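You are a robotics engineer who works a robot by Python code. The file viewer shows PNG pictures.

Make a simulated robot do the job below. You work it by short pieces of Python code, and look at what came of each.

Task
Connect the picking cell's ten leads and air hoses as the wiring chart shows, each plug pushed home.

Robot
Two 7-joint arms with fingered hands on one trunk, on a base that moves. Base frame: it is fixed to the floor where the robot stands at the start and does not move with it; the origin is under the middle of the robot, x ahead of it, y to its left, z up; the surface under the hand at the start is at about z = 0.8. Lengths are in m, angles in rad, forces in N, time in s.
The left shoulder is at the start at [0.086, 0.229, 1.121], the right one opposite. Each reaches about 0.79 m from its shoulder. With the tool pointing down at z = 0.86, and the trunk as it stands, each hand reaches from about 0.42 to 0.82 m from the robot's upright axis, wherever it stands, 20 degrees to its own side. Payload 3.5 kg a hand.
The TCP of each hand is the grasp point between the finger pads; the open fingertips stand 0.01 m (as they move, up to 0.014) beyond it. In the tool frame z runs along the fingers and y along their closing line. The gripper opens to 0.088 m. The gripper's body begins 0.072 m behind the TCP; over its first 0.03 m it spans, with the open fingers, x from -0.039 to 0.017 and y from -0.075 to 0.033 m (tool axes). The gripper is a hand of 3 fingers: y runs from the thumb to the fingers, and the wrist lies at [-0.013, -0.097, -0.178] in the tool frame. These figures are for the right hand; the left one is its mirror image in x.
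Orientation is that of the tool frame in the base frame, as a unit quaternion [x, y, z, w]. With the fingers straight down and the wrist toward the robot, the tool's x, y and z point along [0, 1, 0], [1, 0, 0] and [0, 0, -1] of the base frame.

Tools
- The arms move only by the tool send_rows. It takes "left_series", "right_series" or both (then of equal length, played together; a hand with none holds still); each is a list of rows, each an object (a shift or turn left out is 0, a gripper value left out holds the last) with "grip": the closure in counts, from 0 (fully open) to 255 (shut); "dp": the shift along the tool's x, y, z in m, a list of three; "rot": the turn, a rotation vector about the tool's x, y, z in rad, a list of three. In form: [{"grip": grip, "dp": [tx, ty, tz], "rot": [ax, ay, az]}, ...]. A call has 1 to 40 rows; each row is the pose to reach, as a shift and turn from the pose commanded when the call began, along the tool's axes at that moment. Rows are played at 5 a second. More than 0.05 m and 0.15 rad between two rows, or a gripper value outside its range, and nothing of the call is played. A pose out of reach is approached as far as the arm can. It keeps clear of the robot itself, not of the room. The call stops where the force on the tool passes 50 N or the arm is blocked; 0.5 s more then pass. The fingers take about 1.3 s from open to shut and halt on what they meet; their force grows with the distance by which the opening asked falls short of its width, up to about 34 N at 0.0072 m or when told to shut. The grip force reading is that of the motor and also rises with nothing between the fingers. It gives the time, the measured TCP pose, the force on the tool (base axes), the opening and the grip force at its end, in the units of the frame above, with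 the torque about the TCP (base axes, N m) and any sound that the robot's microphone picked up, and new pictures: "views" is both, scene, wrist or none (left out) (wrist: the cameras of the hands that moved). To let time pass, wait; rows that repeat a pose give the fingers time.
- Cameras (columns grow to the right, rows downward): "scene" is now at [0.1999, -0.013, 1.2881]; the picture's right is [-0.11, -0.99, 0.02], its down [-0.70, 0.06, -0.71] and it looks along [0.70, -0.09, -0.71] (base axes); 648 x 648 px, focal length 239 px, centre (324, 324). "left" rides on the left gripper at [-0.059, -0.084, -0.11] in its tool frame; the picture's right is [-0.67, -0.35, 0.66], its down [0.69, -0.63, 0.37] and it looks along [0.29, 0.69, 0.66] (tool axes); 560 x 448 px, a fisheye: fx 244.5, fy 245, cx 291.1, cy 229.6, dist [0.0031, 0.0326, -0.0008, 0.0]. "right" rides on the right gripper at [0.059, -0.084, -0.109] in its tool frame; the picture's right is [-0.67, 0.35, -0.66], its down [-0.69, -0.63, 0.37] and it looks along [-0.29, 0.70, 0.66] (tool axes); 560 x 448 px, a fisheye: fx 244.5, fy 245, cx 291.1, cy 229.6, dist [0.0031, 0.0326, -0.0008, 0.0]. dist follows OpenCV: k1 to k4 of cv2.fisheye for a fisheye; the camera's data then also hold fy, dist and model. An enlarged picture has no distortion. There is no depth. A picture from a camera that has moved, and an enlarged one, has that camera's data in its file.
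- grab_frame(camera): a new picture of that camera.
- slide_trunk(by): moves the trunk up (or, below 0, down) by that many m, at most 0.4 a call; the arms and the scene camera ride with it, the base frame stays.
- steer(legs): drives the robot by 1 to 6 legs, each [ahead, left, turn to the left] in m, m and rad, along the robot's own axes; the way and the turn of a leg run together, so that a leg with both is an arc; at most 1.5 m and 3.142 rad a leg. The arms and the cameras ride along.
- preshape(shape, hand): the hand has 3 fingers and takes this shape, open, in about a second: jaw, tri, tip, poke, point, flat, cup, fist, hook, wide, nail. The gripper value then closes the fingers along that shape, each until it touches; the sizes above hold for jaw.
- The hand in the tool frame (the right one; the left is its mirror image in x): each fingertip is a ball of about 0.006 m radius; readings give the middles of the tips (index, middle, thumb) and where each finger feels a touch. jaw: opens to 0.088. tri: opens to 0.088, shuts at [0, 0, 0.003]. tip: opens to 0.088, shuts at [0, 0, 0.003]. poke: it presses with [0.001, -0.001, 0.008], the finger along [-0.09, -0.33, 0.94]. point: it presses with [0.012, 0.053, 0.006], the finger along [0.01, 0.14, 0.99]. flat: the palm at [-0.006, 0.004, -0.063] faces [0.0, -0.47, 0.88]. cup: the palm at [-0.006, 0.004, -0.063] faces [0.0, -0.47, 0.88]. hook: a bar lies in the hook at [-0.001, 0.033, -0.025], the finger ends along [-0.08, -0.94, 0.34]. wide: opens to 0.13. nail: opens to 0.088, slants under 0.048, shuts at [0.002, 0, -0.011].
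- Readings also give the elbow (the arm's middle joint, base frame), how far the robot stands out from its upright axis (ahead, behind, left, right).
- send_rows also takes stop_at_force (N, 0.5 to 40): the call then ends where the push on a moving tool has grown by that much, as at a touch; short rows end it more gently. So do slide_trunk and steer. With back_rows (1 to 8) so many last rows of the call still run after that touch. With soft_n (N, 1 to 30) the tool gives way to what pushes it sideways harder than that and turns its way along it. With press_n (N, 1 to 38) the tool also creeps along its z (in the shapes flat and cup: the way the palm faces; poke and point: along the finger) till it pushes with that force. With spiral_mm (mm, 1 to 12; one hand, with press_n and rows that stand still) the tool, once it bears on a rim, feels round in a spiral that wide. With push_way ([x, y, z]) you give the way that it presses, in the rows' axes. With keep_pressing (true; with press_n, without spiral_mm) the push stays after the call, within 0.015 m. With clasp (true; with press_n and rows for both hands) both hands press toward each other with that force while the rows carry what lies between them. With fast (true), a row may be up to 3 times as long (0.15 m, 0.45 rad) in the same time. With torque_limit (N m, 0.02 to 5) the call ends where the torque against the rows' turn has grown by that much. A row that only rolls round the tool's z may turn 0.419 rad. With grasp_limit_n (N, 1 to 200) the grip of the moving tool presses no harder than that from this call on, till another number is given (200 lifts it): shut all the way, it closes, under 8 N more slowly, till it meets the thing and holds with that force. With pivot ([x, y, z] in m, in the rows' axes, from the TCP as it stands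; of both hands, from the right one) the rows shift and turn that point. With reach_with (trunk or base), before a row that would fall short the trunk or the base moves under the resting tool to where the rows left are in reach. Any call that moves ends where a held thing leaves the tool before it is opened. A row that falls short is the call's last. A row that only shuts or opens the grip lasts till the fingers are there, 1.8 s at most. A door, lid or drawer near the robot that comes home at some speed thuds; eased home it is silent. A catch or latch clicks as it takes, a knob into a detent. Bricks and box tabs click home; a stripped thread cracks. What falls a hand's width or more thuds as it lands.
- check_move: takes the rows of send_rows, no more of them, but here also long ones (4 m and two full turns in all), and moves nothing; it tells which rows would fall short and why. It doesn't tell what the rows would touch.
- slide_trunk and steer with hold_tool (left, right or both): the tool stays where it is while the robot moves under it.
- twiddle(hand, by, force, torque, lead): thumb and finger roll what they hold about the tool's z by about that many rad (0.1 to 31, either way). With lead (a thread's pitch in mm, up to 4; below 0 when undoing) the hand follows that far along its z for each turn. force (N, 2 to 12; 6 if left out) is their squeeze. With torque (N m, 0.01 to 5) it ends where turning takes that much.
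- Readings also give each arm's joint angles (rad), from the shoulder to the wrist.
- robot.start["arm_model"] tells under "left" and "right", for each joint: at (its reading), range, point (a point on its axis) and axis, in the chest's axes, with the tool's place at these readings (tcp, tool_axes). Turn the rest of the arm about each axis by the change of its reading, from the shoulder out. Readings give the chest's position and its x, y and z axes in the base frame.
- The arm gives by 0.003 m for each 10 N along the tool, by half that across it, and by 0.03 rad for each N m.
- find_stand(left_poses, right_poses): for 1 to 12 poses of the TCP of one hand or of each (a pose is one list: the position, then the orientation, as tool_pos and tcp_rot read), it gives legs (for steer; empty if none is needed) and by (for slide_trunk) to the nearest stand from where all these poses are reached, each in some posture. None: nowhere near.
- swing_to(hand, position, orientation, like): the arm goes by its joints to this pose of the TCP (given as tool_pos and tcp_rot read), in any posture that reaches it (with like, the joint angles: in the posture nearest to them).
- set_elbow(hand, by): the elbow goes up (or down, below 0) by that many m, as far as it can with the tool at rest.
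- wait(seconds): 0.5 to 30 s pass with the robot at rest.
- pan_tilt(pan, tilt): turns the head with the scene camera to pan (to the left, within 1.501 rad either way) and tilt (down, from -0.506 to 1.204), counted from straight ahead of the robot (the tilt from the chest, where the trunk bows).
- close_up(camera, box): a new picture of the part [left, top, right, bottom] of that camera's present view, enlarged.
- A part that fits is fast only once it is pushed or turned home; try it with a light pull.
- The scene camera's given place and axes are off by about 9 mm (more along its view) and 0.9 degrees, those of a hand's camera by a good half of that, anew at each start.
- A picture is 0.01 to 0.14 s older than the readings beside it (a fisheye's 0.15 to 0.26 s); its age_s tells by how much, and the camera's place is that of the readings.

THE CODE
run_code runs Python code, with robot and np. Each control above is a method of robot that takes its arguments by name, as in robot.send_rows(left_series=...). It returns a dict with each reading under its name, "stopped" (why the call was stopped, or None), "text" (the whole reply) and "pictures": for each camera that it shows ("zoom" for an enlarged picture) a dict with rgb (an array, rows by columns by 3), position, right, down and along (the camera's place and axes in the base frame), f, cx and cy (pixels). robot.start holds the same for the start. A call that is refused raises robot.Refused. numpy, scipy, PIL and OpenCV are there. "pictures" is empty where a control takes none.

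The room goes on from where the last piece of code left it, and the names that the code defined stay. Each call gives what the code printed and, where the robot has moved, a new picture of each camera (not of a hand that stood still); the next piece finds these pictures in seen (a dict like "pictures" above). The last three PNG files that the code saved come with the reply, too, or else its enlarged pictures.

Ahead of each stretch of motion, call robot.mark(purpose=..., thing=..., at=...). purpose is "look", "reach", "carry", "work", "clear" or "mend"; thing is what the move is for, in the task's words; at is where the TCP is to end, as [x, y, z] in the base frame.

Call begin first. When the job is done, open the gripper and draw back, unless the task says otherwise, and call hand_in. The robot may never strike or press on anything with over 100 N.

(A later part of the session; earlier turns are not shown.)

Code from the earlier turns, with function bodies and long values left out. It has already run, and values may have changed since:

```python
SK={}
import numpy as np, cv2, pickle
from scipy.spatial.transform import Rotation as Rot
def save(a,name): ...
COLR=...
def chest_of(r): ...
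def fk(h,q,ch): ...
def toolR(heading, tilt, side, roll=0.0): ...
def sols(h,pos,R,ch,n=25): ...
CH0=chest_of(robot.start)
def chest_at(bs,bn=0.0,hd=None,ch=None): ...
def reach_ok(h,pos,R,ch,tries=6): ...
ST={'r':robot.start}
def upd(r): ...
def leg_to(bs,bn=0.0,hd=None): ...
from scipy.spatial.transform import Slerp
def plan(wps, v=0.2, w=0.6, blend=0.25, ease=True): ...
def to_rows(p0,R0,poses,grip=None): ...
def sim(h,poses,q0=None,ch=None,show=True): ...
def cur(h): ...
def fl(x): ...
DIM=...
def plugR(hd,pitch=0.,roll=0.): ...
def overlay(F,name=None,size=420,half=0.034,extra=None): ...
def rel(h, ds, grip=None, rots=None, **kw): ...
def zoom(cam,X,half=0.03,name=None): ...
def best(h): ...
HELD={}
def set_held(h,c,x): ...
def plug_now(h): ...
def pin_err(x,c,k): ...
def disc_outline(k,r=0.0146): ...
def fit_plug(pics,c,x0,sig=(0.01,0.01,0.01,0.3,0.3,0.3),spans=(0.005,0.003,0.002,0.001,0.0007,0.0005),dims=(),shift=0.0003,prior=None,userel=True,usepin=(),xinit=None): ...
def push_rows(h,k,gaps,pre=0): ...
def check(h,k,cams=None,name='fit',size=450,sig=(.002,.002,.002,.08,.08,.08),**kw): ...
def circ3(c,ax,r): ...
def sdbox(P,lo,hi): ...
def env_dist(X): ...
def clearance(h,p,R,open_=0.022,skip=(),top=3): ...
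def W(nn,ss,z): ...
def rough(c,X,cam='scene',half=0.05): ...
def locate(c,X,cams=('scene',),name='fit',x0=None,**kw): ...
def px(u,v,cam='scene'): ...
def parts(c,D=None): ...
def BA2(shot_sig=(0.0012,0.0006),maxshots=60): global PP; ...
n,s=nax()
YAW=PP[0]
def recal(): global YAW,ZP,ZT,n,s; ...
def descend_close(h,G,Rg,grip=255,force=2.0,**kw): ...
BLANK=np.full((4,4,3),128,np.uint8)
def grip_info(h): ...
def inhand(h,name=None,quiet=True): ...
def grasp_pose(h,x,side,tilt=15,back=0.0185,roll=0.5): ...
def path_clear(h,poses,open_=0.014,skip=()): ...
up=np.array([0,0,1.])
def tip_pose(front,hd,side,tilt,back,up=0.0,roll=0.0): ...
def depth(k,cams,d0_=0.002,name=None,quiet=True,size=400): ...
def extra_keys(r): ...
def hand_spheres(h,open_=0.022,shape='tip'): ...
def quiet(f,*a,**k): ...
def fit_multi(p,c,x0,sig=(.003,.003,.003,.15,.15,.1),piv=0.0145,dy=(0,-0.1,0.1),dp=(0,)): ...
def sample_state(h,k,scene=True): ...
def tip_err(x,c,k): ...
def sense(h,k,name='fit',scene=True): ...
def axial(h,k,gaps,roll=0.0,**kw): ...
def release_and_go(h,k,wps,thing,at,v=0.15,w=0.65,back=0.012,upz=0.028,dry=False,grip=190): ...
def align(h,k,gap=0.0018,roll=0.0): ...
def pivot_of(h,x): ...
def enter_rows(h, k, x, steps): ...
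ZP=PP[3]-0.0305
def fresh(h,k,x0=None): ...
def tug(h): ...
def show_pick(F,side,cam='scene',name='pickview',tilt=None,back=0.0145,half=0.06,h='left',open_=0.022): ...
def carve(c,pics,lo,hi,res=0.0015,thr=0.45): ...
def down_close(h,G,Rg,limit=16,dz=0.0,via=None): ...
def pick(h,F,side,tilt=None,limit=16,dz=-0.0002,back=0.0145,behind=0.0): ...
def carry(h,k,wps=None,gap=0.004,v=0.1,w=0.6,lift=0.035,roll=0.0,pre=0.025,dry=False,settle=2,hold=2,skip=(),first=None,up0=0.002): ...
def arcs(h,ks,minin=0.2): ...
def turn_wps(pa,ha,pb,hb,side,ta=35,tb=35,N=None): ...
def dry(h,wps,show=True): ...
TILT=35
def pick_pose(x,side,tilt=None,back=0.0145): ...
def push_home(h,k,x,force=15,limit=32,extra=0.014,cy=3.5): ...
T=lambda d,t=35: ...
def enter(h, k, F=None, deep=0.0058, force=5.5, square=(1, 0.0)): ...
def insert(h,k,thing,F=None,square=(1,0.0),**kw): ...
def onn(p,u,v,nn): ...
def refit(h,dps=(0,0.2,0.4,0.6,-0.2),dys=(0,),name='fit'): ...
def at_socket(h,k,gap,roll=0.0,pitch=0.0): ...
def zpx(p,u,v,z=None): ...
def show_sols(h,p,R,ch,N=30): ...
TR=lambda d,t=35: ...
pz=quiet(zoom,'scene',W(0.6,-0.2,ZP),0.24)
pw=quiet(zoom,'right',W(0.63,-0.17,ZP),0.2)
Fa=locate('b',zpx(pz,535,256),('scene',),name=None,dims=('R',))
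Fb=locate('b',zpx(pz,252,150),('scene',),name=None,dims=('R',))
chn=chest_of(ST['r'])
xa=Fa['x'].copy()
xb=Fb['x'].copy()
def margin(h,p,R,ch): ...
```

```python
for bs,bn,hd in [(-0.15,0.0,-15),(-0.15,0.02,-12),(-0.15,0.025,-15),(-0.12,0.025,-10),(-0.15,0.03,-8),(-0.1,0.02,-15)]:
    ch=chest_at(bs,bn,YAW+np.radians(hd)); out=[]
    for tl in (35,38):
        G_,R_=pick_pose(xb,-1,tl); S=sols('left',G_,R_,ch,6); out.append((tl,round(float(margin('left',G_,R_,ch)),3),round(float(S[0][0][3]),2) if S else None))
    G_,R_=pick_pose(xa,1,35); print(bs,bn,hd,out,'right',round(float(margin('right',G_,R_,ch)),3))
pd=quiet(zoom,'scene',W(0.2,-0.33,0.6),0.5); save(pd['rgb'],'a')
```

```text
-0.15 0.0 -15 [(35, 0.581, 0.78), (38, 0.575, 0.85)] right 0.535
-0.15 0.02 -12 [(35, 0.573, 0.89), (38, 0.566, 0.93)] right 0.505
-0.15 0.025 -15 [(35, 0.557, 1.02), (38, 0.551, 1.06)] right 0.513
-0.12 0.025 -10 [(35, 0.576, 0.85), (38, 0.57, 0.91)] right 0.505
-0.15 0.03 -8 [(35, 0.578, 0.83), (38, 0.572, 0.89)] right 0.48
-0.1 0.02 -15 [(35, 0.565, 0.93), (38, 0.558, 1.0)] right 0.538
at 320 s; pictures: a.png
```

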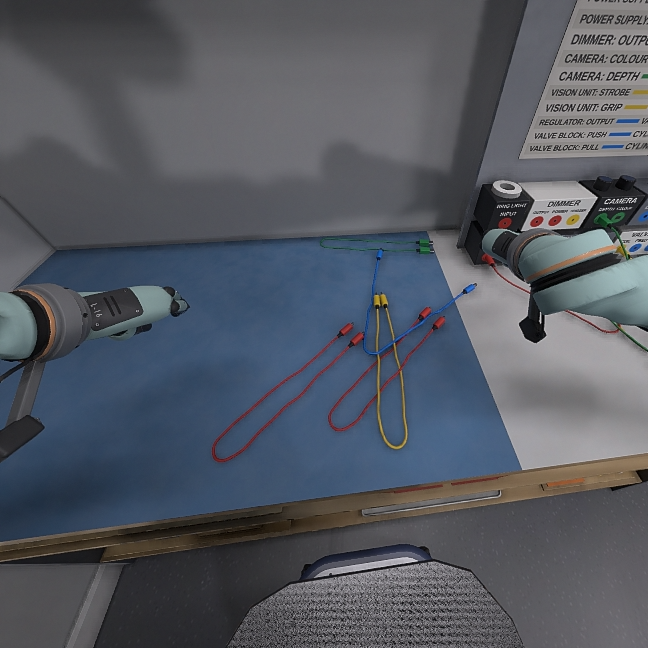

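```python
robot.mark(purpose='mend',thing='both ends of the dropped blue hose',at=fl(cur('right')[0]))
r=upd(robot.steer(legs=[leg_to(-0.15,0.01,YAW-np.radians(14))],hold_tool='right')); print(r['stopped'],r['robot x, y, heading'],extra_keys(r))
print(r['right_joint angles'],r['right_elbow'],r['left_joint angles'])
Fa=locate('b',None,('scene',),x0=Fa['x'],name=None,dims=('R',)); Fb=locate('b',None,('scene',),x0=Fb['x'],name=None,dims=('R',)); save(BLANK,'b')
```

```text
None [0.0378, 0.1475, -0.398] {}
[1.55, 0.318, -1.038, 1.876, 1.185, -2.402, 1.148] [0.3157, -0.2015, 1.0394] [0.735, 1.422, -0.213, 2.496, 1.499, -1.518, 0.508]
fix s124 [ 0.2  0.6  0.3  0.4 -0.2  0.5] ['RING', 'D_OUT', 'D_POW', 'MAIN', 'AUX', 'V_POW'] rms 0.23
front [ 0.6232 -0.0534  0.8074] hd,pitch,roll [-86.   -0.8  -0. ] sd [0.7  0.35 0.69] [0.8 0.7 0. ] inl ['b0 26/76 0.70', 'r0 0/0 0.00'] sh [[0.0, 0.0]]
  n 0.624 s -0.046 hd rel -76.9
front [0.8093 0.1201 0.8077] hd,pitch,roll [-38.6   0.5  -0. ] sd [0.96 0.33 0.69] [0.9 1.  0. ] inl ['b0 23/78 0.92', 'r0 0/0 0.00'] sh [[-0.0, -0.0]]
  n 0.780 s -0.247 hd rel -29.5
at 324 s; pictures: scene, right, left
```

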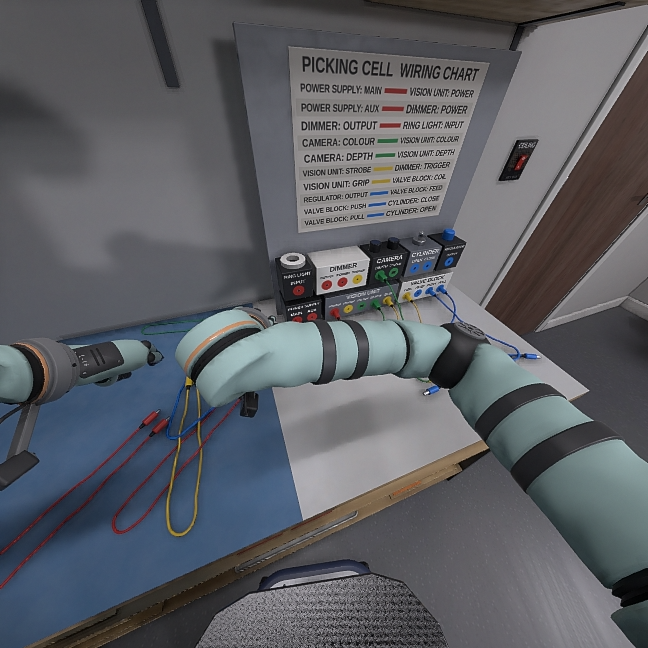

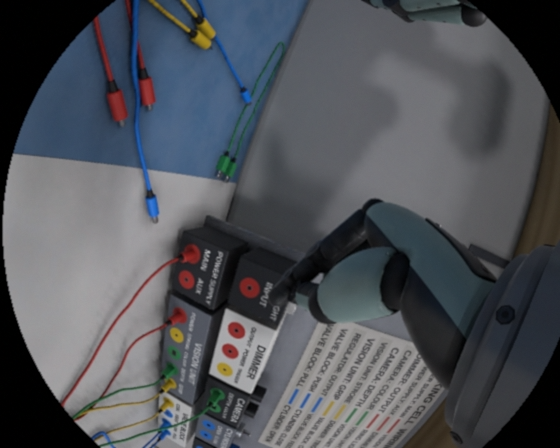

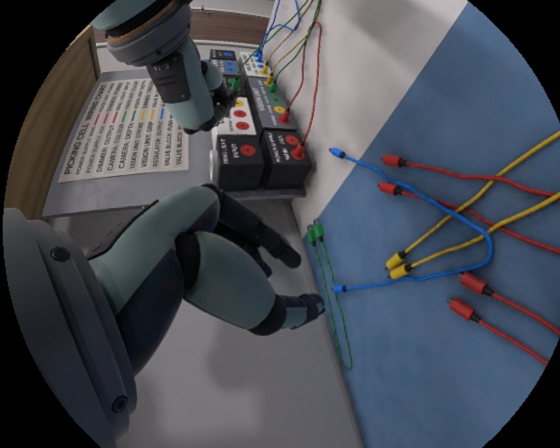

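```python
ROLL={1:np.radians(2.0),-1:np.radians(4.0)}
def pick_pose(x,side,tilt=None,back=0.0145,up_=0.0012):
    tilt=TILT if tilt is None else tilt; hd=x[3]; a=plugR(hd)[:,0]; R_=toolR(hd,np.radians(tilt),side)
    for sg in (1,-1):
        Rg=Rot.from_rotvec(a*sg*ROLL[side]).as_matrix()@R_
        if Rg[2,1]>0: break
    return np.r_[x[:2],x[2]+up_]-back*a-Rg@np.array([0,-0.0005,0.003]),Rg
def stretch(poses,N):
    if len(poses)==N: return poses
    t=np.arange(len(poses)); u=np.linspace(0,len(poses)-1,N); P=np.array([p for p,_ in poses]); sl=Slerp(t,Rot.from_matrix(np.array([R for _,R in poses])))
    return [(np.array([np.interp(v,t,P[:,i]) for i in range(3)]),sl(v).as_matrix()) for v in u]
def both(wl,wr,gl=None,gr=None,v=0.16,w=0.6,hold=2,dry_=False,mark=None,settle=0,**kw):
    S={}; P0={}
    for h,wp in(('left',wl),('right',wr)):
        P0[h]=quiet(best,h); S[h]=[P0[h]]+plan([P0[h]]+wp,v,w)
    N=max(len(v_) for v_ in S.values()); ser={}
    for h,g in(('left',gl),('right',gr)):
        ps=stretch(S[h],N)[1:]; print(h,len(ps),path_clear(h,ps,0.02)[:3]); ser[h+'_series']=to_rows(*P0[h],[ps[0]]*settle+ps+[ps[-1]]*hold,g)
        if dry_: sim(h,ps)
    c=robot.check_move(**ser); ok='every row is in reach' in c['text']
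    if dry_ or not ok: print(c['text'][:500]); return None
    if mark: robot.mark(**mark)
    r=upd(robot.send_rows(**ser,**kw)); print(r['stopped'],extra_keys(r)); return r
Ga,Ra=pick_pose(xa,1,35); Gb,Rb=pick_pose(xb,-1,35); print(Ra[2],Rb[2])
wl=[(Gb+[0,0,0.06]-0.02*n,Rb),(Gb+[0,0,0.018],Rb)]; wr=[(Ga+[0,0,0.06]-0.01*n,Ra),(Ga+[0,0,0.018],Ra)]
both(wl,wr,192,192,dry_=True); save(BLANK,'b')
```

```text
[-0.5732  0.0349 -0.8187] [ 0.5722  0.0698 -0.8172]
left 12 [(41, 'pip', 'table'), (45, 'th3', 'table'), (59, 'cam', 'table')]
0 [ 0.74  1.39 -0.24  2.46  1.48 -1.5   0.46] elb [0.43 0.55 1.06] 0.0 0.0
4 [ 0.73  1.16 -0.3   1.99  1.56 -1.21 -0.36] elb [0.44 0.51 0.99] 0.0 0.0
8 [ 0.96  0.86 -0.34  1.25  1.93 -1.32 -1.2 ] elb [0.48 0.42 0.97] 0.0 0.0
11 [ 1.05  0.7  -0.28  0.89  1.93 -1.38 -1.47] elb [0.49 0.37 0.96] 0.0 0.0
right 12 [(40, 'pip', 'table'), (46, 'th3', 'table'), (60, 'mcp', 'table')]
0 [ 1.57  0.35 -1.07  1.87  1.17 -2.33  1.14] elb [ 0.32 -0.21  1.05] 0.0 0.0
4 [ 1.55  0.39 -1.17  1.71  1.03 -1.94  1.07] elb [ 0.31 -0.22  1.04] 0.0 0.0
8 [ 1.48  0.36 -1.22  1.47  0.89 -1.57  0.98] elb [ 0.31 -0.21  1.02] 0.0 0.0
11 [ 1.45  0.32 -1.25  1.39  0.82 -1.46  0.95] elb [ 0.3  -0.21  1.  ] 0.0 0.0
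every row is in reach
left fingertips at the last pose, as now bent (base frame): [[0.784, 0.111, 0.828], [0.777, 0.14, 0.866], [0.799, 0.144, 0.826]]
right fingertips at the last pose, as now bent (base frame): [[0.616, -0.039, 0.828], [0.614, -0.02, 0.873], [0.63, -0.04, 0.833]]
at 324 s; pictures: scene
```

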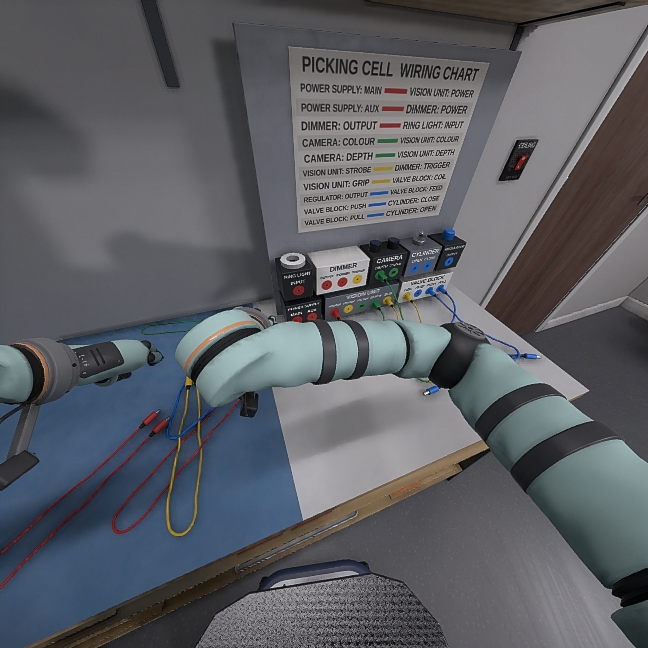

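```python
r=both(wl,wr,192,192,mark=dict(purpose='mend',thing='both ends of the dropped blue hose',at=fl(Ga)))
Fa=locate('b',None,('right',),x0=xa,name=None); Fb=locate('b',None,('left',),x0=xb,name=None)
save(np.hstack([overlay(Fa,size=400),overlay(Fb,size=400)]),'fit'); print(Fa['x'],Fb['x'],r['left_width'],r['right_width'])
```

```text
left 12 [(41, 'pip', 'table'), (45, 'th3', 'table'), (59, 'cam', 'table')]
right 12 [(40, 'pip', 'table'), (46, 'th3', 'table'), (60, 'mcp', 'table')]
None {}
fix r125 [ 0.1 -0.7 -0.5  0.1 -0.   0.4] ['AUX', 'D_OUT', 'D_POW', 'D_TRIG', 'V_POW', 'V_STR', 'V_COL'] rms 0.15
front [ 0.6305 -0.0556  0.807 ] hd,pitch,roll [-68.7   0.1  -0. ] sd [0.25 0.34 0.28] [0.2 0.2 0. ] inl ['b0 78/78 0.03', 'r0 39/39 0.05'] sh [[-0.1, -0.0]]
  n 0.631 s -0.045 hd rel -59.6
front [0.8052 0.1226 0.8076] hd,pitch,roll [-24.7   0.1  -0. ] sd [0.33 0.25 0.28] [0.2 0.2 0. ] inl ['b0 68/70 0.02', 'r0 40/41 0.05'] sh [[-0.0, -0.0]]
  n 0.776 s -0.249 hd rel -15.6
[ 0.6305 -0.0556  0.807  -1.199   0.0023 -0.    ] [ 0.8052  0.1226  0.8076 -0.432   0.0014 -0.    ] 0.0218 0.0192
at 328 s; pictures: scene, right, left, fit.png
```

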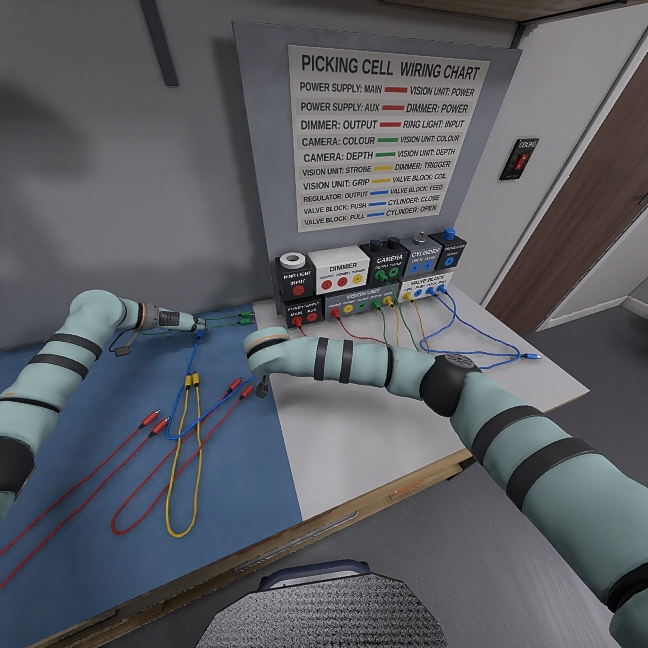

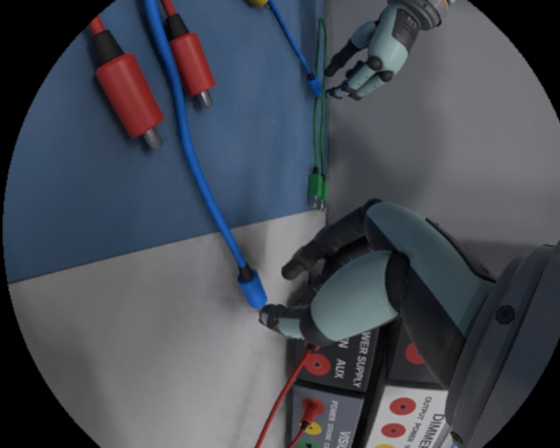

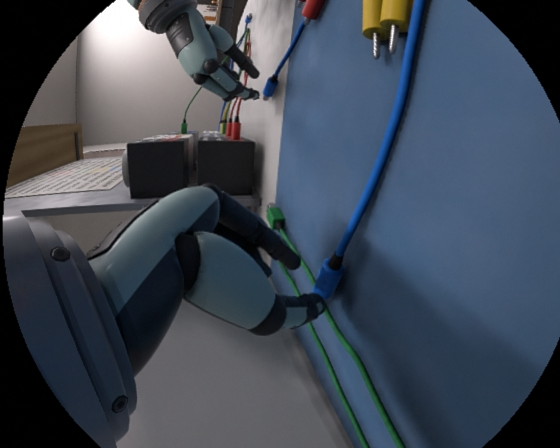

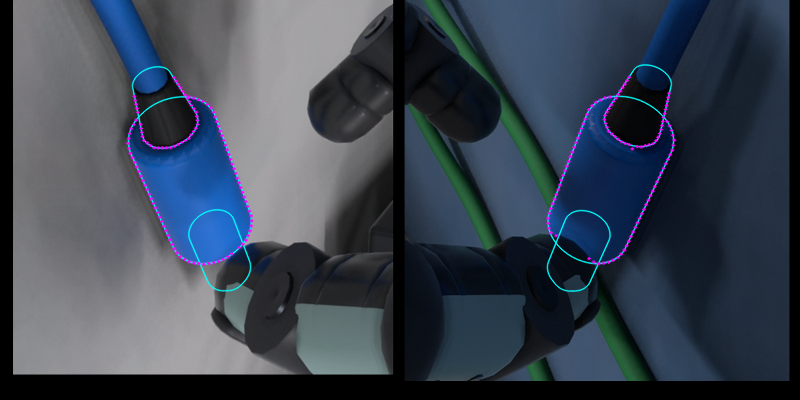

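```python
Ga,Ra=pick_pose(Fa['x'],1,35); Gb,Rb=pick_pose(Fb['x'],-1,35); dz=np.array([0,0,-0.0014])
r=both([(Gb+[0,0,0.010],Rb),(Gb+dz,Rb)],[(Ga+[0,0,0.010],Ra),(Ga+dz,Ra)],v=0.035,hold=3)
for h,F_,G_ in(('right',Fa,Ga),('left',Fb,Gb)):
    quiet(set_held,h,'b',F_['x']); print(h,'mean',r.get(h+'_mean force'),'tcp err',((best(h)[0]-G_)*1000).round(1)); grip_info(h)
save(BLANK,'b')
```

```text
left 5 [(22, 'pip', 'table'), (25, 'th3', 'table'), (40, 'cam', 'table')]
right 5 [(20, 'pip', 'table'), (26, 'th3', 'table'), (40, 'mcp', 'table')]
None {}
right mean [-0.08, 0.14, 2.84] tcp err [-0.4  0.8 -1.3]
gf 0.1 w 0.0234 F [0.2, -0.4, 2.0]
   idx tip [-15.2  18.2   0.1] touch None
   mid tip [-34.   -5.   39.3] touch None
   th tip [-16.5 -17.6   1.8] touch [-13.1 -20.   -7. ]
left mean [-0.18, 0.16, 1.48] tcp err [-0.3  0.8 -0.4]
gf 0.1 w 0.0196 F [-0.7, 0.2, 2.8]
   idx tip [-15.7 -17.    1.9] touch None
   mid tip [-34.2   6.   40. ] touch None
   th tip [-15.2  16.8  -0.4] touch [-12.7  19.5  -7.6]
at 330 s; pictures: scene, right, left
```

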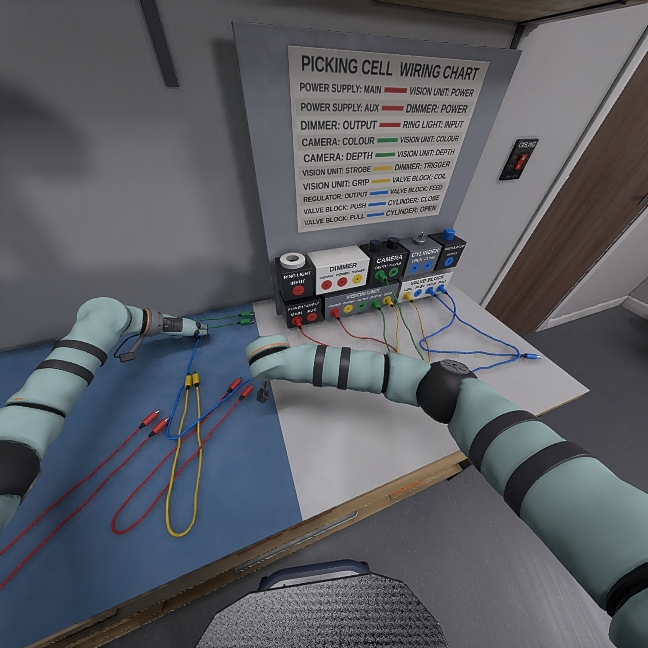

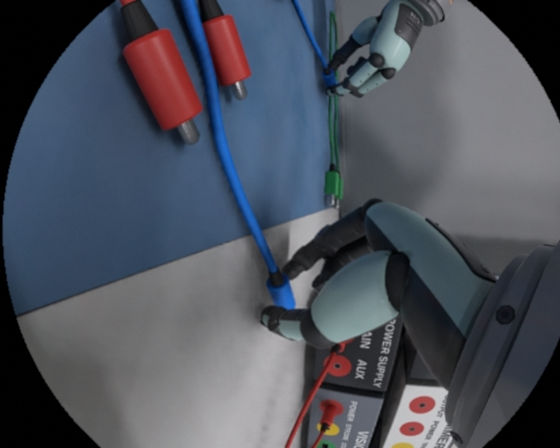

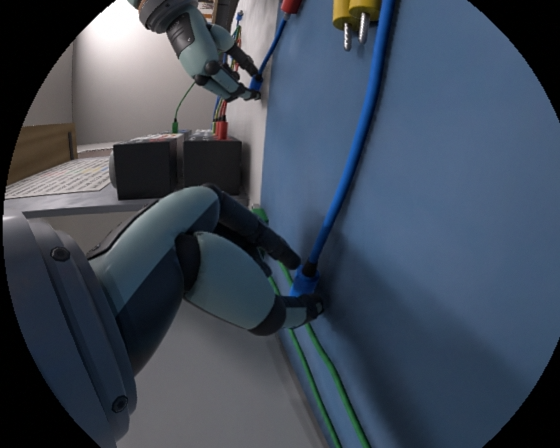

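```python
ROLL={1:0.0,-1:0.0}
Ga,Ra=pick_pose(Fa['x'],1,35); Gb,Rb=pick_pose(Fb['x'],-1,35); ser={}
for h,G_,R_,dz in(('right',Ga,Ra,-0.0017),('left',Gb,Rb,-0.0016)):
    p0,R0=quiet(best,h); rows=to_rows(p0,R0,[(G_+[0,0,dz],R_)]*2); ser[h+'_series']=rows+[dict(rows[-1],grip=255)]*3
r=upd(robot.send_rows(**ser,grasp_limit_n=13)); print(r['stopped'])
for h,F_,G_ in(('right',Fa,Ga),('left',Fb,Gb)):
    quiet(set_held,h,'b',F_['x']); Fh=inhand(h,'fit_'+h); d=Fh['x']-F_['x']; print(h,'moved',(d[:3]*1000).round(1),np.degrees(d[3:]).round(1),Fh['inl'],'mean',r.get(h+'_mean force')); grip_info(h)
```

```text
None
right moved [-0.1  0.2  0. ] [-0.  -0.1 -0. ] ['b0 43/43 0.02', 'r0 41/41 0.05'] mean [0.49, 0.2, 3.71]
gf 13.2 w 0.0064 F [0.4, 0.2, 4.2]
   idx tip [-13.5  10.2   0.1] touch [-13.    9.1  -2.4]
   mid tip [-35.9  -2.4  43.8] touch None
   th tip [-14.7 -10.2   0.9] touch [-13.9  -6.   -0.2]
left moved [-2.2  0.2 -1.4] [ 1.7  0.5 -0. ] ['b0 40/42 0.04', 'r0 41/41 0.05'] mean [-0.3, -0.47, 3.1]
gf 13.2 w 0.007 F [-0.8, -0.8, 2.9]
   idx tip [-14.   -9.8   0.1] touch [-14.4  -7.8  -0.8]
   mid tip [-35.3   2.4  44. ] touch None
   th tip [-14.5  10.4   1. ] touch [-14.2   6.    0.8]
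at 332 s; pictures: scene, right, left, fit_right.png, fit_left.png
```

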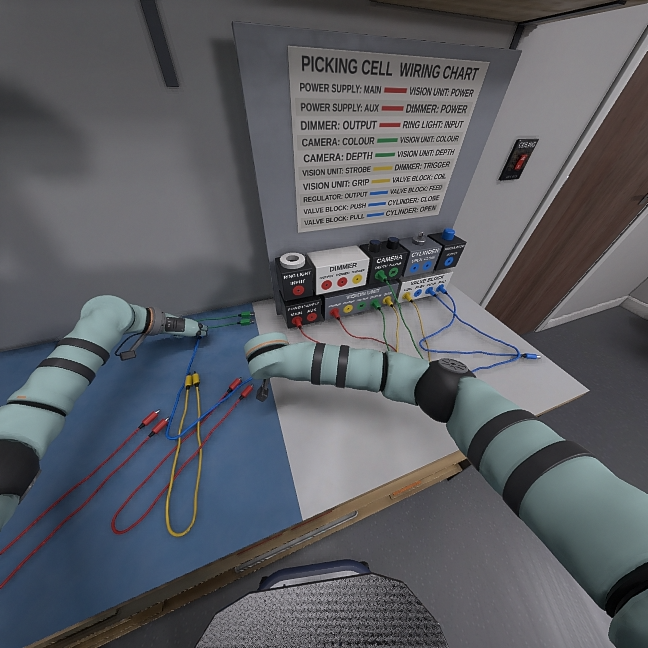

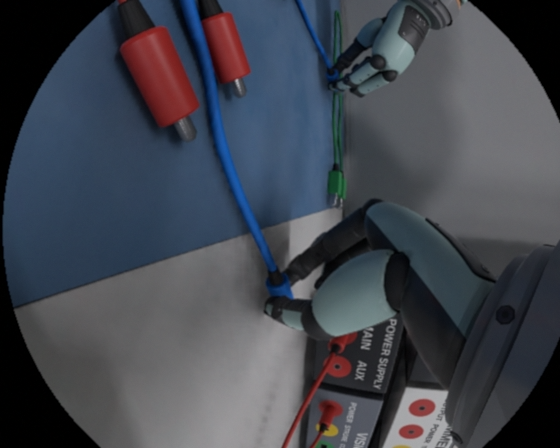

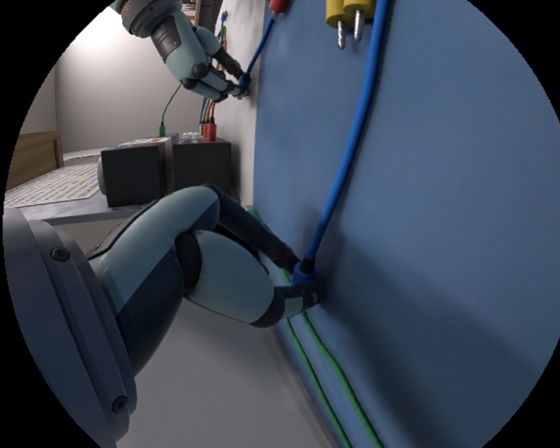

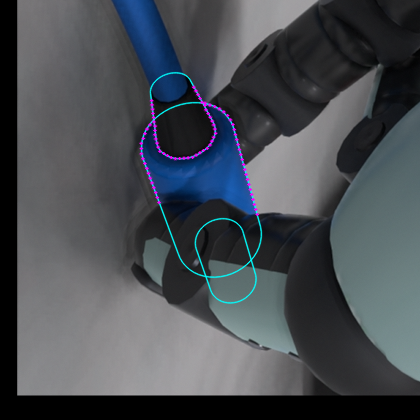

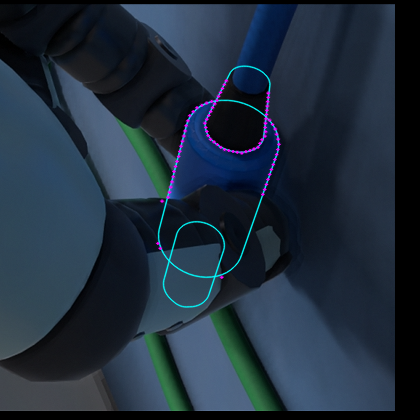

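```python
def Wr(rn,rs,z):
    x,y,h0=ST['r']['robot x, y, heading']; return np.array([x+rn*np.cos(h0)+rs*np.sin(h0),y+rn*np.sin(h0)-rs*np.cos(h0),z])
def Rr(d,t,side): return toolR(ST['r']['robot x, y, heading'][2]+np.radians(d),np.radians(t),side)
(pl,Rl),(pr,Rr_)=quiet(best,'left'),quiet(best,'right')
wl=[(pl+[0,0,0.008],Rl),(pl+[0,0,0.04],Rl),(Wr(0.64,-0.23,0.91),Rr(0,40,-1)),(Wr(0.52,-0.08,0.925),Rr(0,42,-1))]
wr=[(pr+[0,0,0.008],Rr_),(pr+[0,0,0.04],Rr_),(Wr(0.57,0.0,0.91),Rr(-35,40,1)),(Wr(0.50,0.16,0.925),Rr(-20,42,1))]
both(wl,wr,v=0.1,w=0.5,dry_=True); save(BLANK,'b')
```

```text
left 19 [(23, 'pip', 'table'), (31, 'th3', 'table'), (44, 'mcp', 'table')]
0 [ 1.03  0.71 -0.33  0.93  1.88 -1.33 -1.48] elb [0.48 0.37 0.96] 0.0 0.0
4 [ 0.96  0.79 -0.3   1.26  1.83 -1.36 -1.21] elb [0.48 0.4  0.96] 0.0 0.0
8 [ 0.87  0.87 -0.3   1.65  1.69 -1.31 -0.91] elb [0.46 0.44 0.95] 0.0 0.0
12 [ 0.84  0.86 -0.38  1.92  1.51 -1.3  -0.62] elb [0.46 0.44 0.95] 0.0 0.0
16 [ 0.88  0.8  -0.48  2.12  1.34 -1.37 -0.32] elb [0.46 0.42 0.94] 0.0 0.0
18 [ 0.89  0.78 -0.52  2.16  1.3  -1.4  -0.25] elb [0.46 0.41 0.94] 0.0 0.0
right 19 [(24, 'pip', 'table'), (31, 'th3', 'table'), (44, 'mcp', 'table')]
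0 [ 1.38  0.27 -1.18  1.33  0.76 -1.48  0.89] elb [ 0.3  -0.2   0.98] 0.0 0.0
4 [ 1.41  0.4  -1.13  1.57  0.89 -1.62  0.87] elb [ 0.29 -0.23  1.  ] 0.0 0.0
8 [ 1.39  0.63 -1.1   1.91  0.98 -1.66  0.81] elb [ 0.26 -0.29  1.02] 0.0 0.0
12 [ 1.3   0.91 -1.06  2.17  0.99 -1.52  0.68] elb [ 0.2  -0.35  1.04] 0.0 0.0
16 [ 1.18  1.22 -0.98  2.35  0.99 -1.24  0.47] elb [ 0.12 -0.39  1.06] 0.0 0.0
18 [ 1.14  1.3  -0.96  2.38  0.99 -1.16  0.41] elb [ 0.1  -0.4   1.07] 0.0 0.0
every row is in reach
left fingertips at the last pose, as now bent (base frame): [[0.55, 0.01, 0.921], [0.529, 0.031, 0.962], [0.556, 0.028, 0.922]]
right fingertips at the last pose, as now bent (base frame): [[0.445, -0.188, 0.922], [0.417, -0.178, 0.963], [0.43, -0.202, 0.924]]
at 332 s; pictures: scene
```

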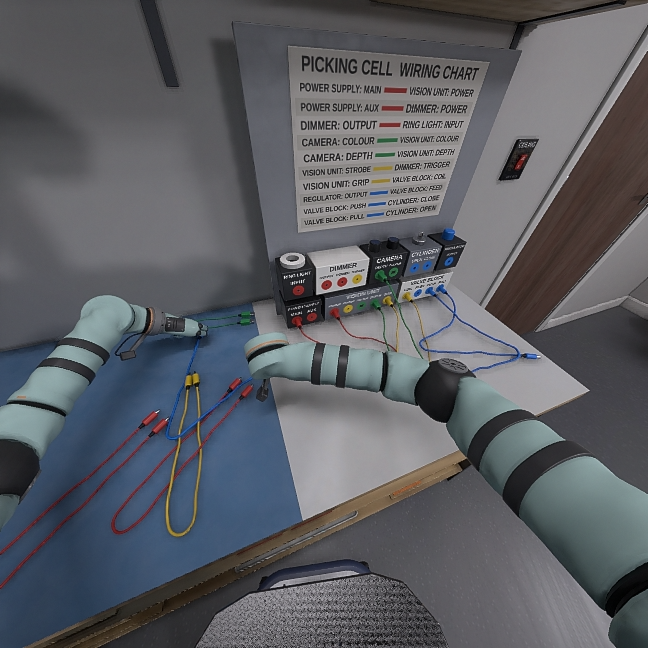

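```python
wl[2]=(Wr(0.66,-0.21,0.915),Rr(-3,40,-1))
r=both(wl,wr,v=0.1,w=0.5,mark=dict(purpose='carry',thing='blue hose to VALVE BLOCK: FEED and REGULATOR: OUTPUT',at=fl(wl[-1][0])),grasp_limit_n=13)
for h in('right','left'):
    Fh=refit(h,dps=(0,0.25,0.5),name='fit_'+h); grip_info(h)
```

```text
left 19 [(23, 'pip', 'table'), (31, 'th3', 'table'), (44, 'mcp', 'table')]
right 19 [(24, 'pip', 'table'), (31, 'th3', 'table'), (44, 'mcp', 'table')]
None {}
yaw -34.9 pitch 13.8 roll -1.1 lean in hand 28.3 ['b0 43/44 0.02', 'r0 38/40 0.03']
gf 5.9 w 0.0043 F [1.4, -0.1, 1.3]
   idx tip [-14.8  10.5   0.1] touch [-14.1   7.4  -0.8]
   mid tip [-32.7  -2.1  49.4] touch None
   th tip [-13.7 -10.6   0.8] touch [-13.4  -6.8   0.3]
yaw -13.0 pitch 13.5 roll -0.1 lean in hand 28.4 ['b0 39/39 0.02', 'r0 37/39 0.05']
gf 5.6 w 0.0079 F [0.4, 0.1, 0.0]
   idx tip [-15.4 -10.6  -0.1] touch [-15.6  -7.4   0.3]
   mid tip [-33.3   1.3  50.4] touch None
   th tip [-15.1  11.7   1.3] touch [-14.6   6.4   0.9]
at 337 s; pictures: scene, right, left, fit_right.png, fit_left.png
```

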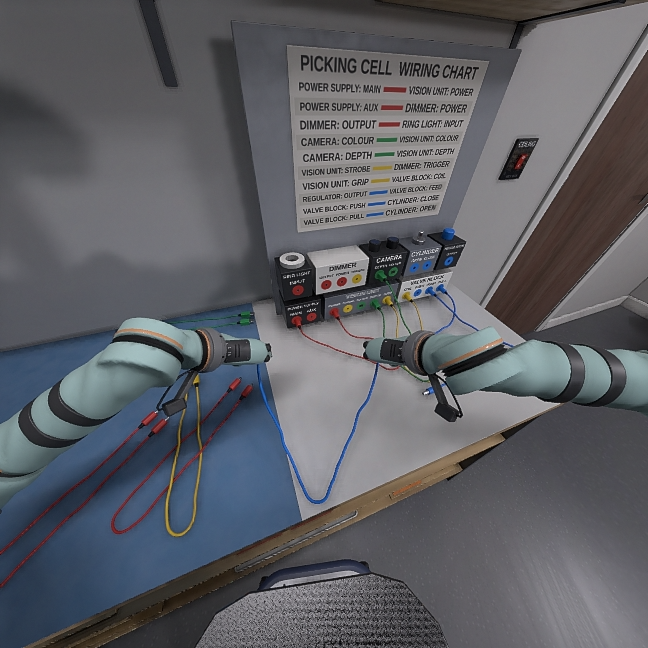

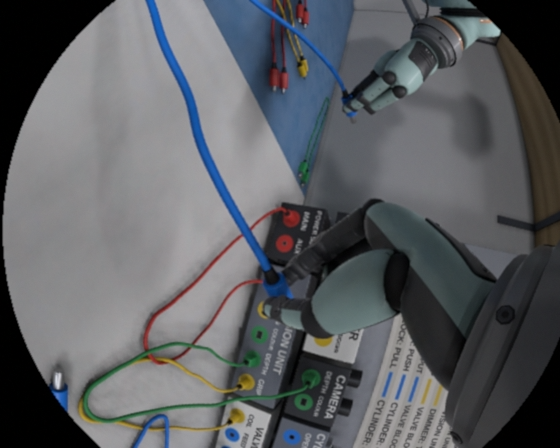

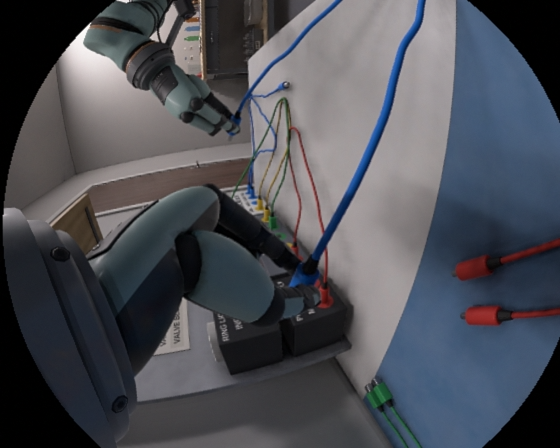

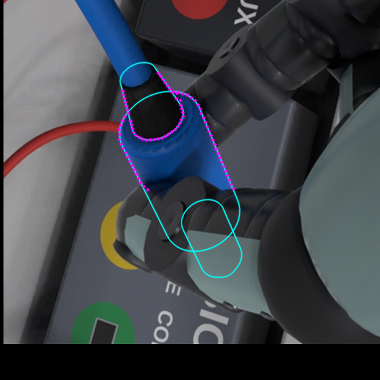

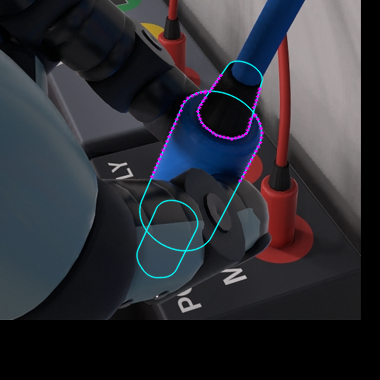

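```python
robot.mark(purpose='carry',thing='blue hose to VALVE BLOCK: FEED and REGULATOR: OUTPUT',at=fl(W(0.52,0.32,0.925)))
r=upd(robot.steer(legs=[leg_to(0.4)])); print(r['stopped'],r['robot x, y, heading'],extra_keys(r))
for h in('right','left'):
    Fh=refit(h,dps=(0,0.25,0.5),name='fit_'+h); grip_info(h)
```

```text
None [-0.0664, -0.3973, -0.164] {}
yaw -20.8 pitch 15.7 roll -1.3 lean in hand 26.3 ['b0 39/42 0.03', 'r0 42/42 0.03']
gf 5.3 w 0.0043 F [-0.1, 0.1, -0.6]
   idx tip [-14.   10.2  -0.4] touch [-14.1   7.7  -0.9]
   mid tip [-30.2  -2.   49.6] touch None
   th tip [-13.1 -10.9   0.4] touch [-13.5  -7.4   0.4]
yaw 1.3 pitch 16.6 roll 0.1 lean in hand 25.4 ['b0 36/37 0.02', 'r0 36/36 0.05']
gf 5.7 w 0.0064 F [-0.7, -0.2, 0.4]
   idx tip [-15.3  -9.7  -0.2] touch [-15.1  -6.8   0.7]
   mid tip [-31.3   2.6  51.5] touch None
   th tip [-14.3  10.8   2.1] touch [-15.2   6.8   1.1]
at 341 s; pictures: scene, right, left, fit_right.png, fit_left.png
```

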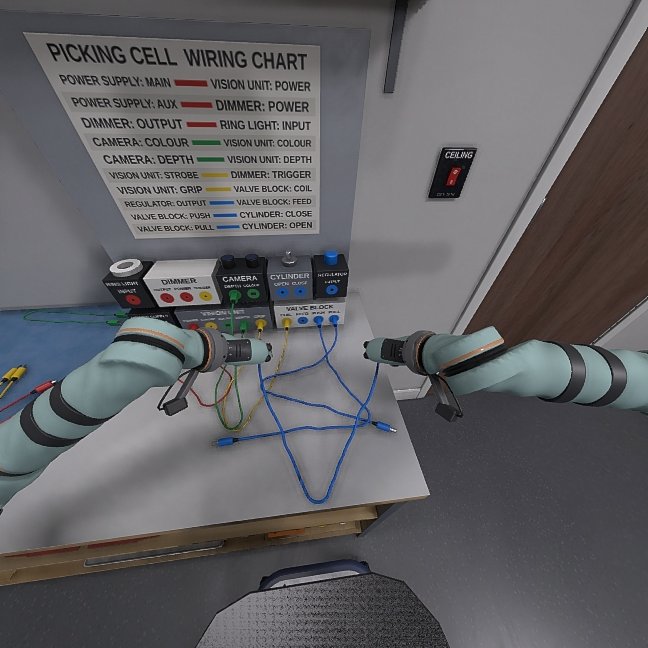

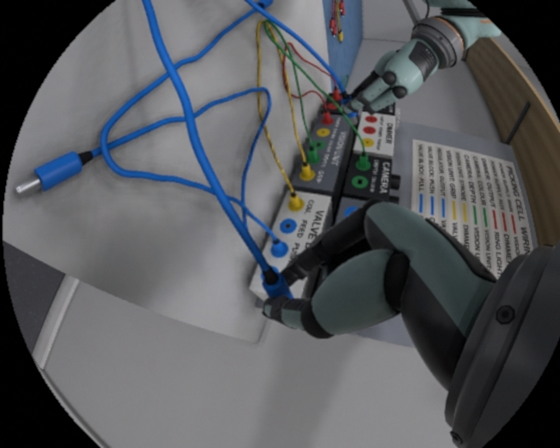

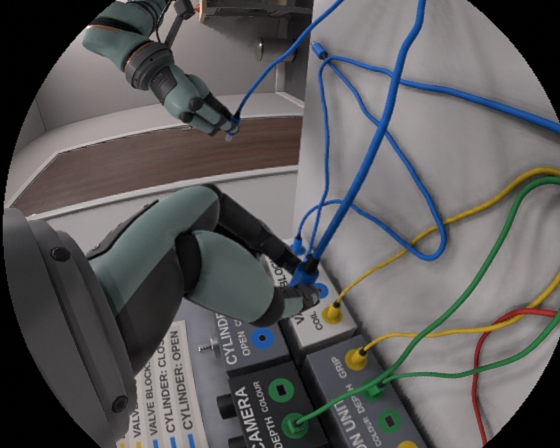

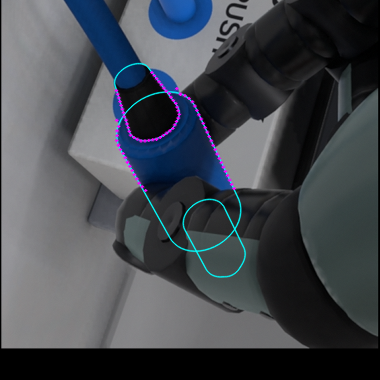

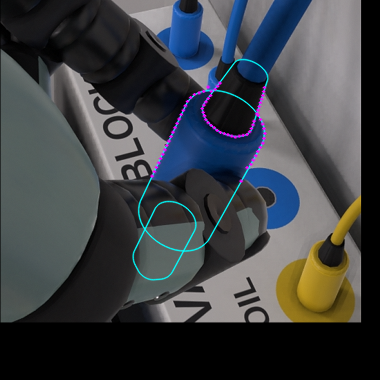

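```python
pe,Re=at_socket('left','FEED',0.005)
print('home',clearance('left',*at_socket('left','FEED',-0.014),0.012,top=4))
wl=[(W(0.60,0.385,0.885),T(0,34)),(pe-0.022*n+[0,0,0.004],Re),(pe,Re)]
wr=[(W(0.57,0.60,0.925),TR(-8,50))]
r=both(wl,wr,v=0.09,w=0.5,mark=dict(purpose='carry',thing='blue hose end to VALVE BLOCK: FEED',at=fl(pe)),grasp_limit_n=15)
if r:
    Fh=sense('left','FEED',scene=False); grip_info('left'); refit('right',dps=(0,0.25),name=None); grip_info('right')
```

```text
home [('th', 'units', 9), ('idx', 'units', 10), ('pip', 'plug_PUSH', 11), ('pip', 'units', 12)]
left 13 [(9, 'th2', 'plug_COIL'), (10, 'dip', 'plug_PUSH'), (15, 'idx', 'plug_PUSH')]
right 13 [(128, 'idx', 'units'), (128, 'pip', 'table'), (132, 'dip', 'units')]
None {}
W tip gap 5.8 right -0.1 up -0.6 mm; yaw 1.3 pitch 0.2 roll 0.2 ['b0 39/39 0.02', 'r0 41/41 0.04']
F [0.14, -0.5, -0.29] gf 7.0 tips [[-1.0, 9.8, 3.9], [-1.5, -11.1, 1.3]] {}
gf 7.0 w 0.0075 F [-0.4, -0.4, -0.8]
   idx tip [-15.1 -10.3   0.5] touch [-14.8  -6.2   0.1]
   mid tip [-30.2   2.6  51.7] touch None
   th tip [-15.7  10.7   2.5] touch [-14.6   6.    1.8]
yaw -10.9 pitch 26.8 roll -0.5 lean in hand 23.3 ['b0 43/43 0.02', 'r0 40/41 0.03']
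gf 6.6 w 0.0055 F [0.3, 0.5, -0.1]
   idx tip [-15.3  11.3  -0.5] touch [-14.9   7.8  -0.5]
   mid tip [-28.4  -4.   50.6] touch None
   th tip [-14.2 -10.1   1.2] touch [-13.3  -6.5   0.3]
at 345 s; pictures: scene, right, left, fit.png
```

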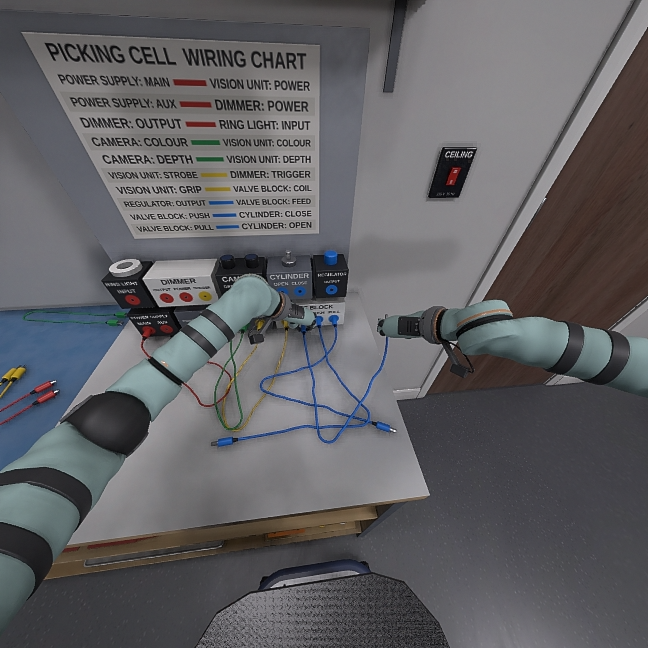

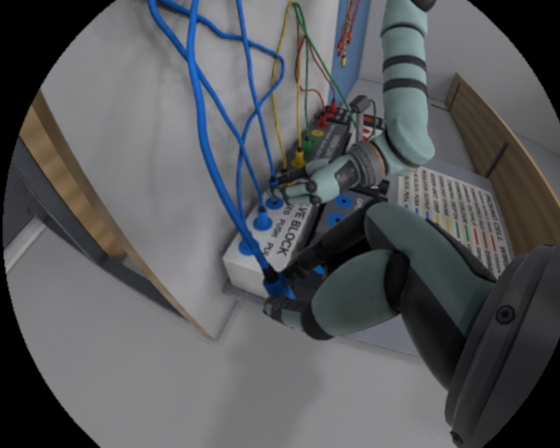

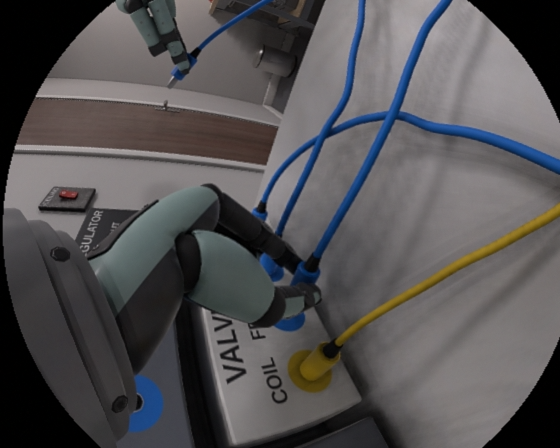

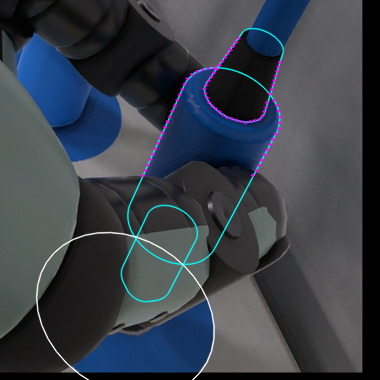

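```python
def enter(h,k,F=None,deep=0.0090,force=5.0,square=(1,0.0),**kw):
    F=F or fresh(h,k); x=F['x'].copy(); c=COLR[k]; g=tip_err(x,c,k)[0]; Lp=DIM[c]['Lp']; deep=min(deep,Lp-0.004)
    p0,R0=best(h); yaw=(x[3]-YAW+np.pi)%(2*np.pi)-np.pi
    xr=np.array([YAW+(1-square[0])*yaw,(1-square[1])*x[4],0.0 if c=='g' else x[5]])
    dR=plugR(*xr)@plugR(*x[3:6]).T; R1=dR@R0; rv=Rot.from_matrix(dR).as_rotvec()
    a0=plugR(*x[3:6])[:,0]; a1=plugR(*xr)[:,0]; b=pivot_of(h,x); off=R0.T@(x[:3]-b*a0-p0)
    N0=int(max(1,np.ceil(np.linalg.norm(rv)/0.05),np.ceil((g-0.002)/0.004),np.ceil(np.hypot(*tip_err(x,c,k)[1:])/0.003)))
    pose_at=lambda g_,u:((lambda a:SK[k]-g_*n-(Lp+b)*a/np.linalg.norm(a))(u*a1+(1-u)*n)-R1@off,R1)
    pa=pose_at(max(min(g,0.002),0.0015),1)[0]
    poses=[(p0+(pa-p0)*u,Rot.from_rotvec(rv*u).as_matrix()@R0) for u in np.arange(1,N0+1)/N0]
    seq=[(0.0012,1),(-0.0010,1),(-0.0026,0.85),(-0.0040,0.5),(-0.0055,0.15)]+[(-d,0) for d in (0.0072,) if d<deep-0.0005]+[(-deep,0)]*3
    poses+=[pose_at(*t) for t in seq]
    r=upd(robot.send_rows(**{h+'_series':to_rows(p0,R0,poses)},stop_at_force=force,**kw)); print('enter:',(r['stopped'] or 'no stop')[:60],'F',r.get(h+'_mean force',r[h+'_ft_force']),'gf',r[h+'_gripper_force'],extra_keys(r))
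    x0=np.r_[SK[k]-n*(Lp-deep+0.003),YAW,0.3*xr[1],xr[2]]
    p=quiet(zoom,h,x0[:3]-0.011*n,0.028)
    F=max([fit_multi(p,c,x0,dy=(0,)),fit_multi(p,c,quiet(plug_now,h),dy=(0,-0.15,0.15))],key=lambda F:F['score'])
    quiet(set_held,h,c,F['x']); print('  ',pin_err(F['x'],c,k),F['inl']); overlay(F,'fit',size=380,half=0.028,extra=[disc_outline(k)]); grip_info(h)
    e=tip_err(F['x'],c,k); return F,(e[0]<-0.0035 and np.hypot(e[1],e[2])<0.0016)
def push_home(h,k,x,force=16,limit=26,extra=0.013,cy=5.0,ml=0.0007):
    rem=DIM[COLR[k]]['Lp']+tip_err(x,COLR[k],k)[0]; m=1 if h=='right' else -1
    a0=plugR(*x[3:6])[:,0]; b=pivot_of(h,x)+DIM[COLR[k]]['Lp']; lat=0.7*b*(a0-(a0@n)*n)
    yaw=(x[3]-YAW+np.pi)%(2*np.pi)-np.pi
    ts=np.r_[0.0005,np.arange(0.0025,rem+extra,0.002)]; ramp=np.clip((ts-(rem-0.007))/0.009,0,1); ramp=np.minimum(ramp,(np.arange(len(ts))+1)/4)
    r=rel(h,[lat*min(1,(i+1)/2)+n*t+m*ml*s*u for i,(t,u) in enumerate(zip(ts,ramp))],rots=[up*(m*np.radians(cy)*u-0.7*yaw*min(1,(i+1)/2)) for i,u in enumerate(ramp)],stop_at_force=force,grasp_limit_n=limit)
    print((r['stopped'] or 'no stop')[:40],'F',r[h+'_ft_force'],'gf',r[h+'_gripper_force'],extra_keys(r)); return r
print({c:DIM[c]['Lp'] for c in DIM})
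Fh,ok=insert('left','FEED','push the blue hose end into VALVE BLOCK: FEED',F=Fh,square=(1,0.5))
print(ok); grip_info('left')
```

```text
{'y': 0.0135, 'r': 0.0095, 'b': 0.014, 'g': 0.014}
enter: no stop F [-3.54, 0.15, 0.14] gf 14.6 {}
   tip gap -7.4 right -0.4 up 0.4 mm; yaw 0.4 pitch 1.9 roll 0.2 ['b0 39/39 0.02', 'r0 42/42 0.04']
gf 14.6 w 0.0079 F [-2.8, 1.1, 0.2]
   idx tip [-14.6  -9.4  -0.8] touch [-15.2  -7.    0.9]
   mid tip [-27.3   2.3  51.9] touch None
   th tip [-14.3  10.4   2.2] touch [-14.    6.    1.3]
stopped in row 9 (left hand): the force  F [-7.4, 0.1, 0.2] gf 26.0 {'heard': 'snap'}
FEED shoulder gap 1.0 mm +-0.28 ['b0 35/35 0.07', 'r0 43/43 0.03']
False
gf 26.0 w 0.0069 F [-7.4, 0.1, 0.2]
   idx tip [-12.2  -8.9   2.9] touch [-12.2  -6.1   2.3]
   mid tip [-26.3   4.6  53.2] touch None
   th tip [-14.5  11.5   1.6] touch [-13.6   7.    2.4]
at 350 s; pictures: scene, left, fit.png
```

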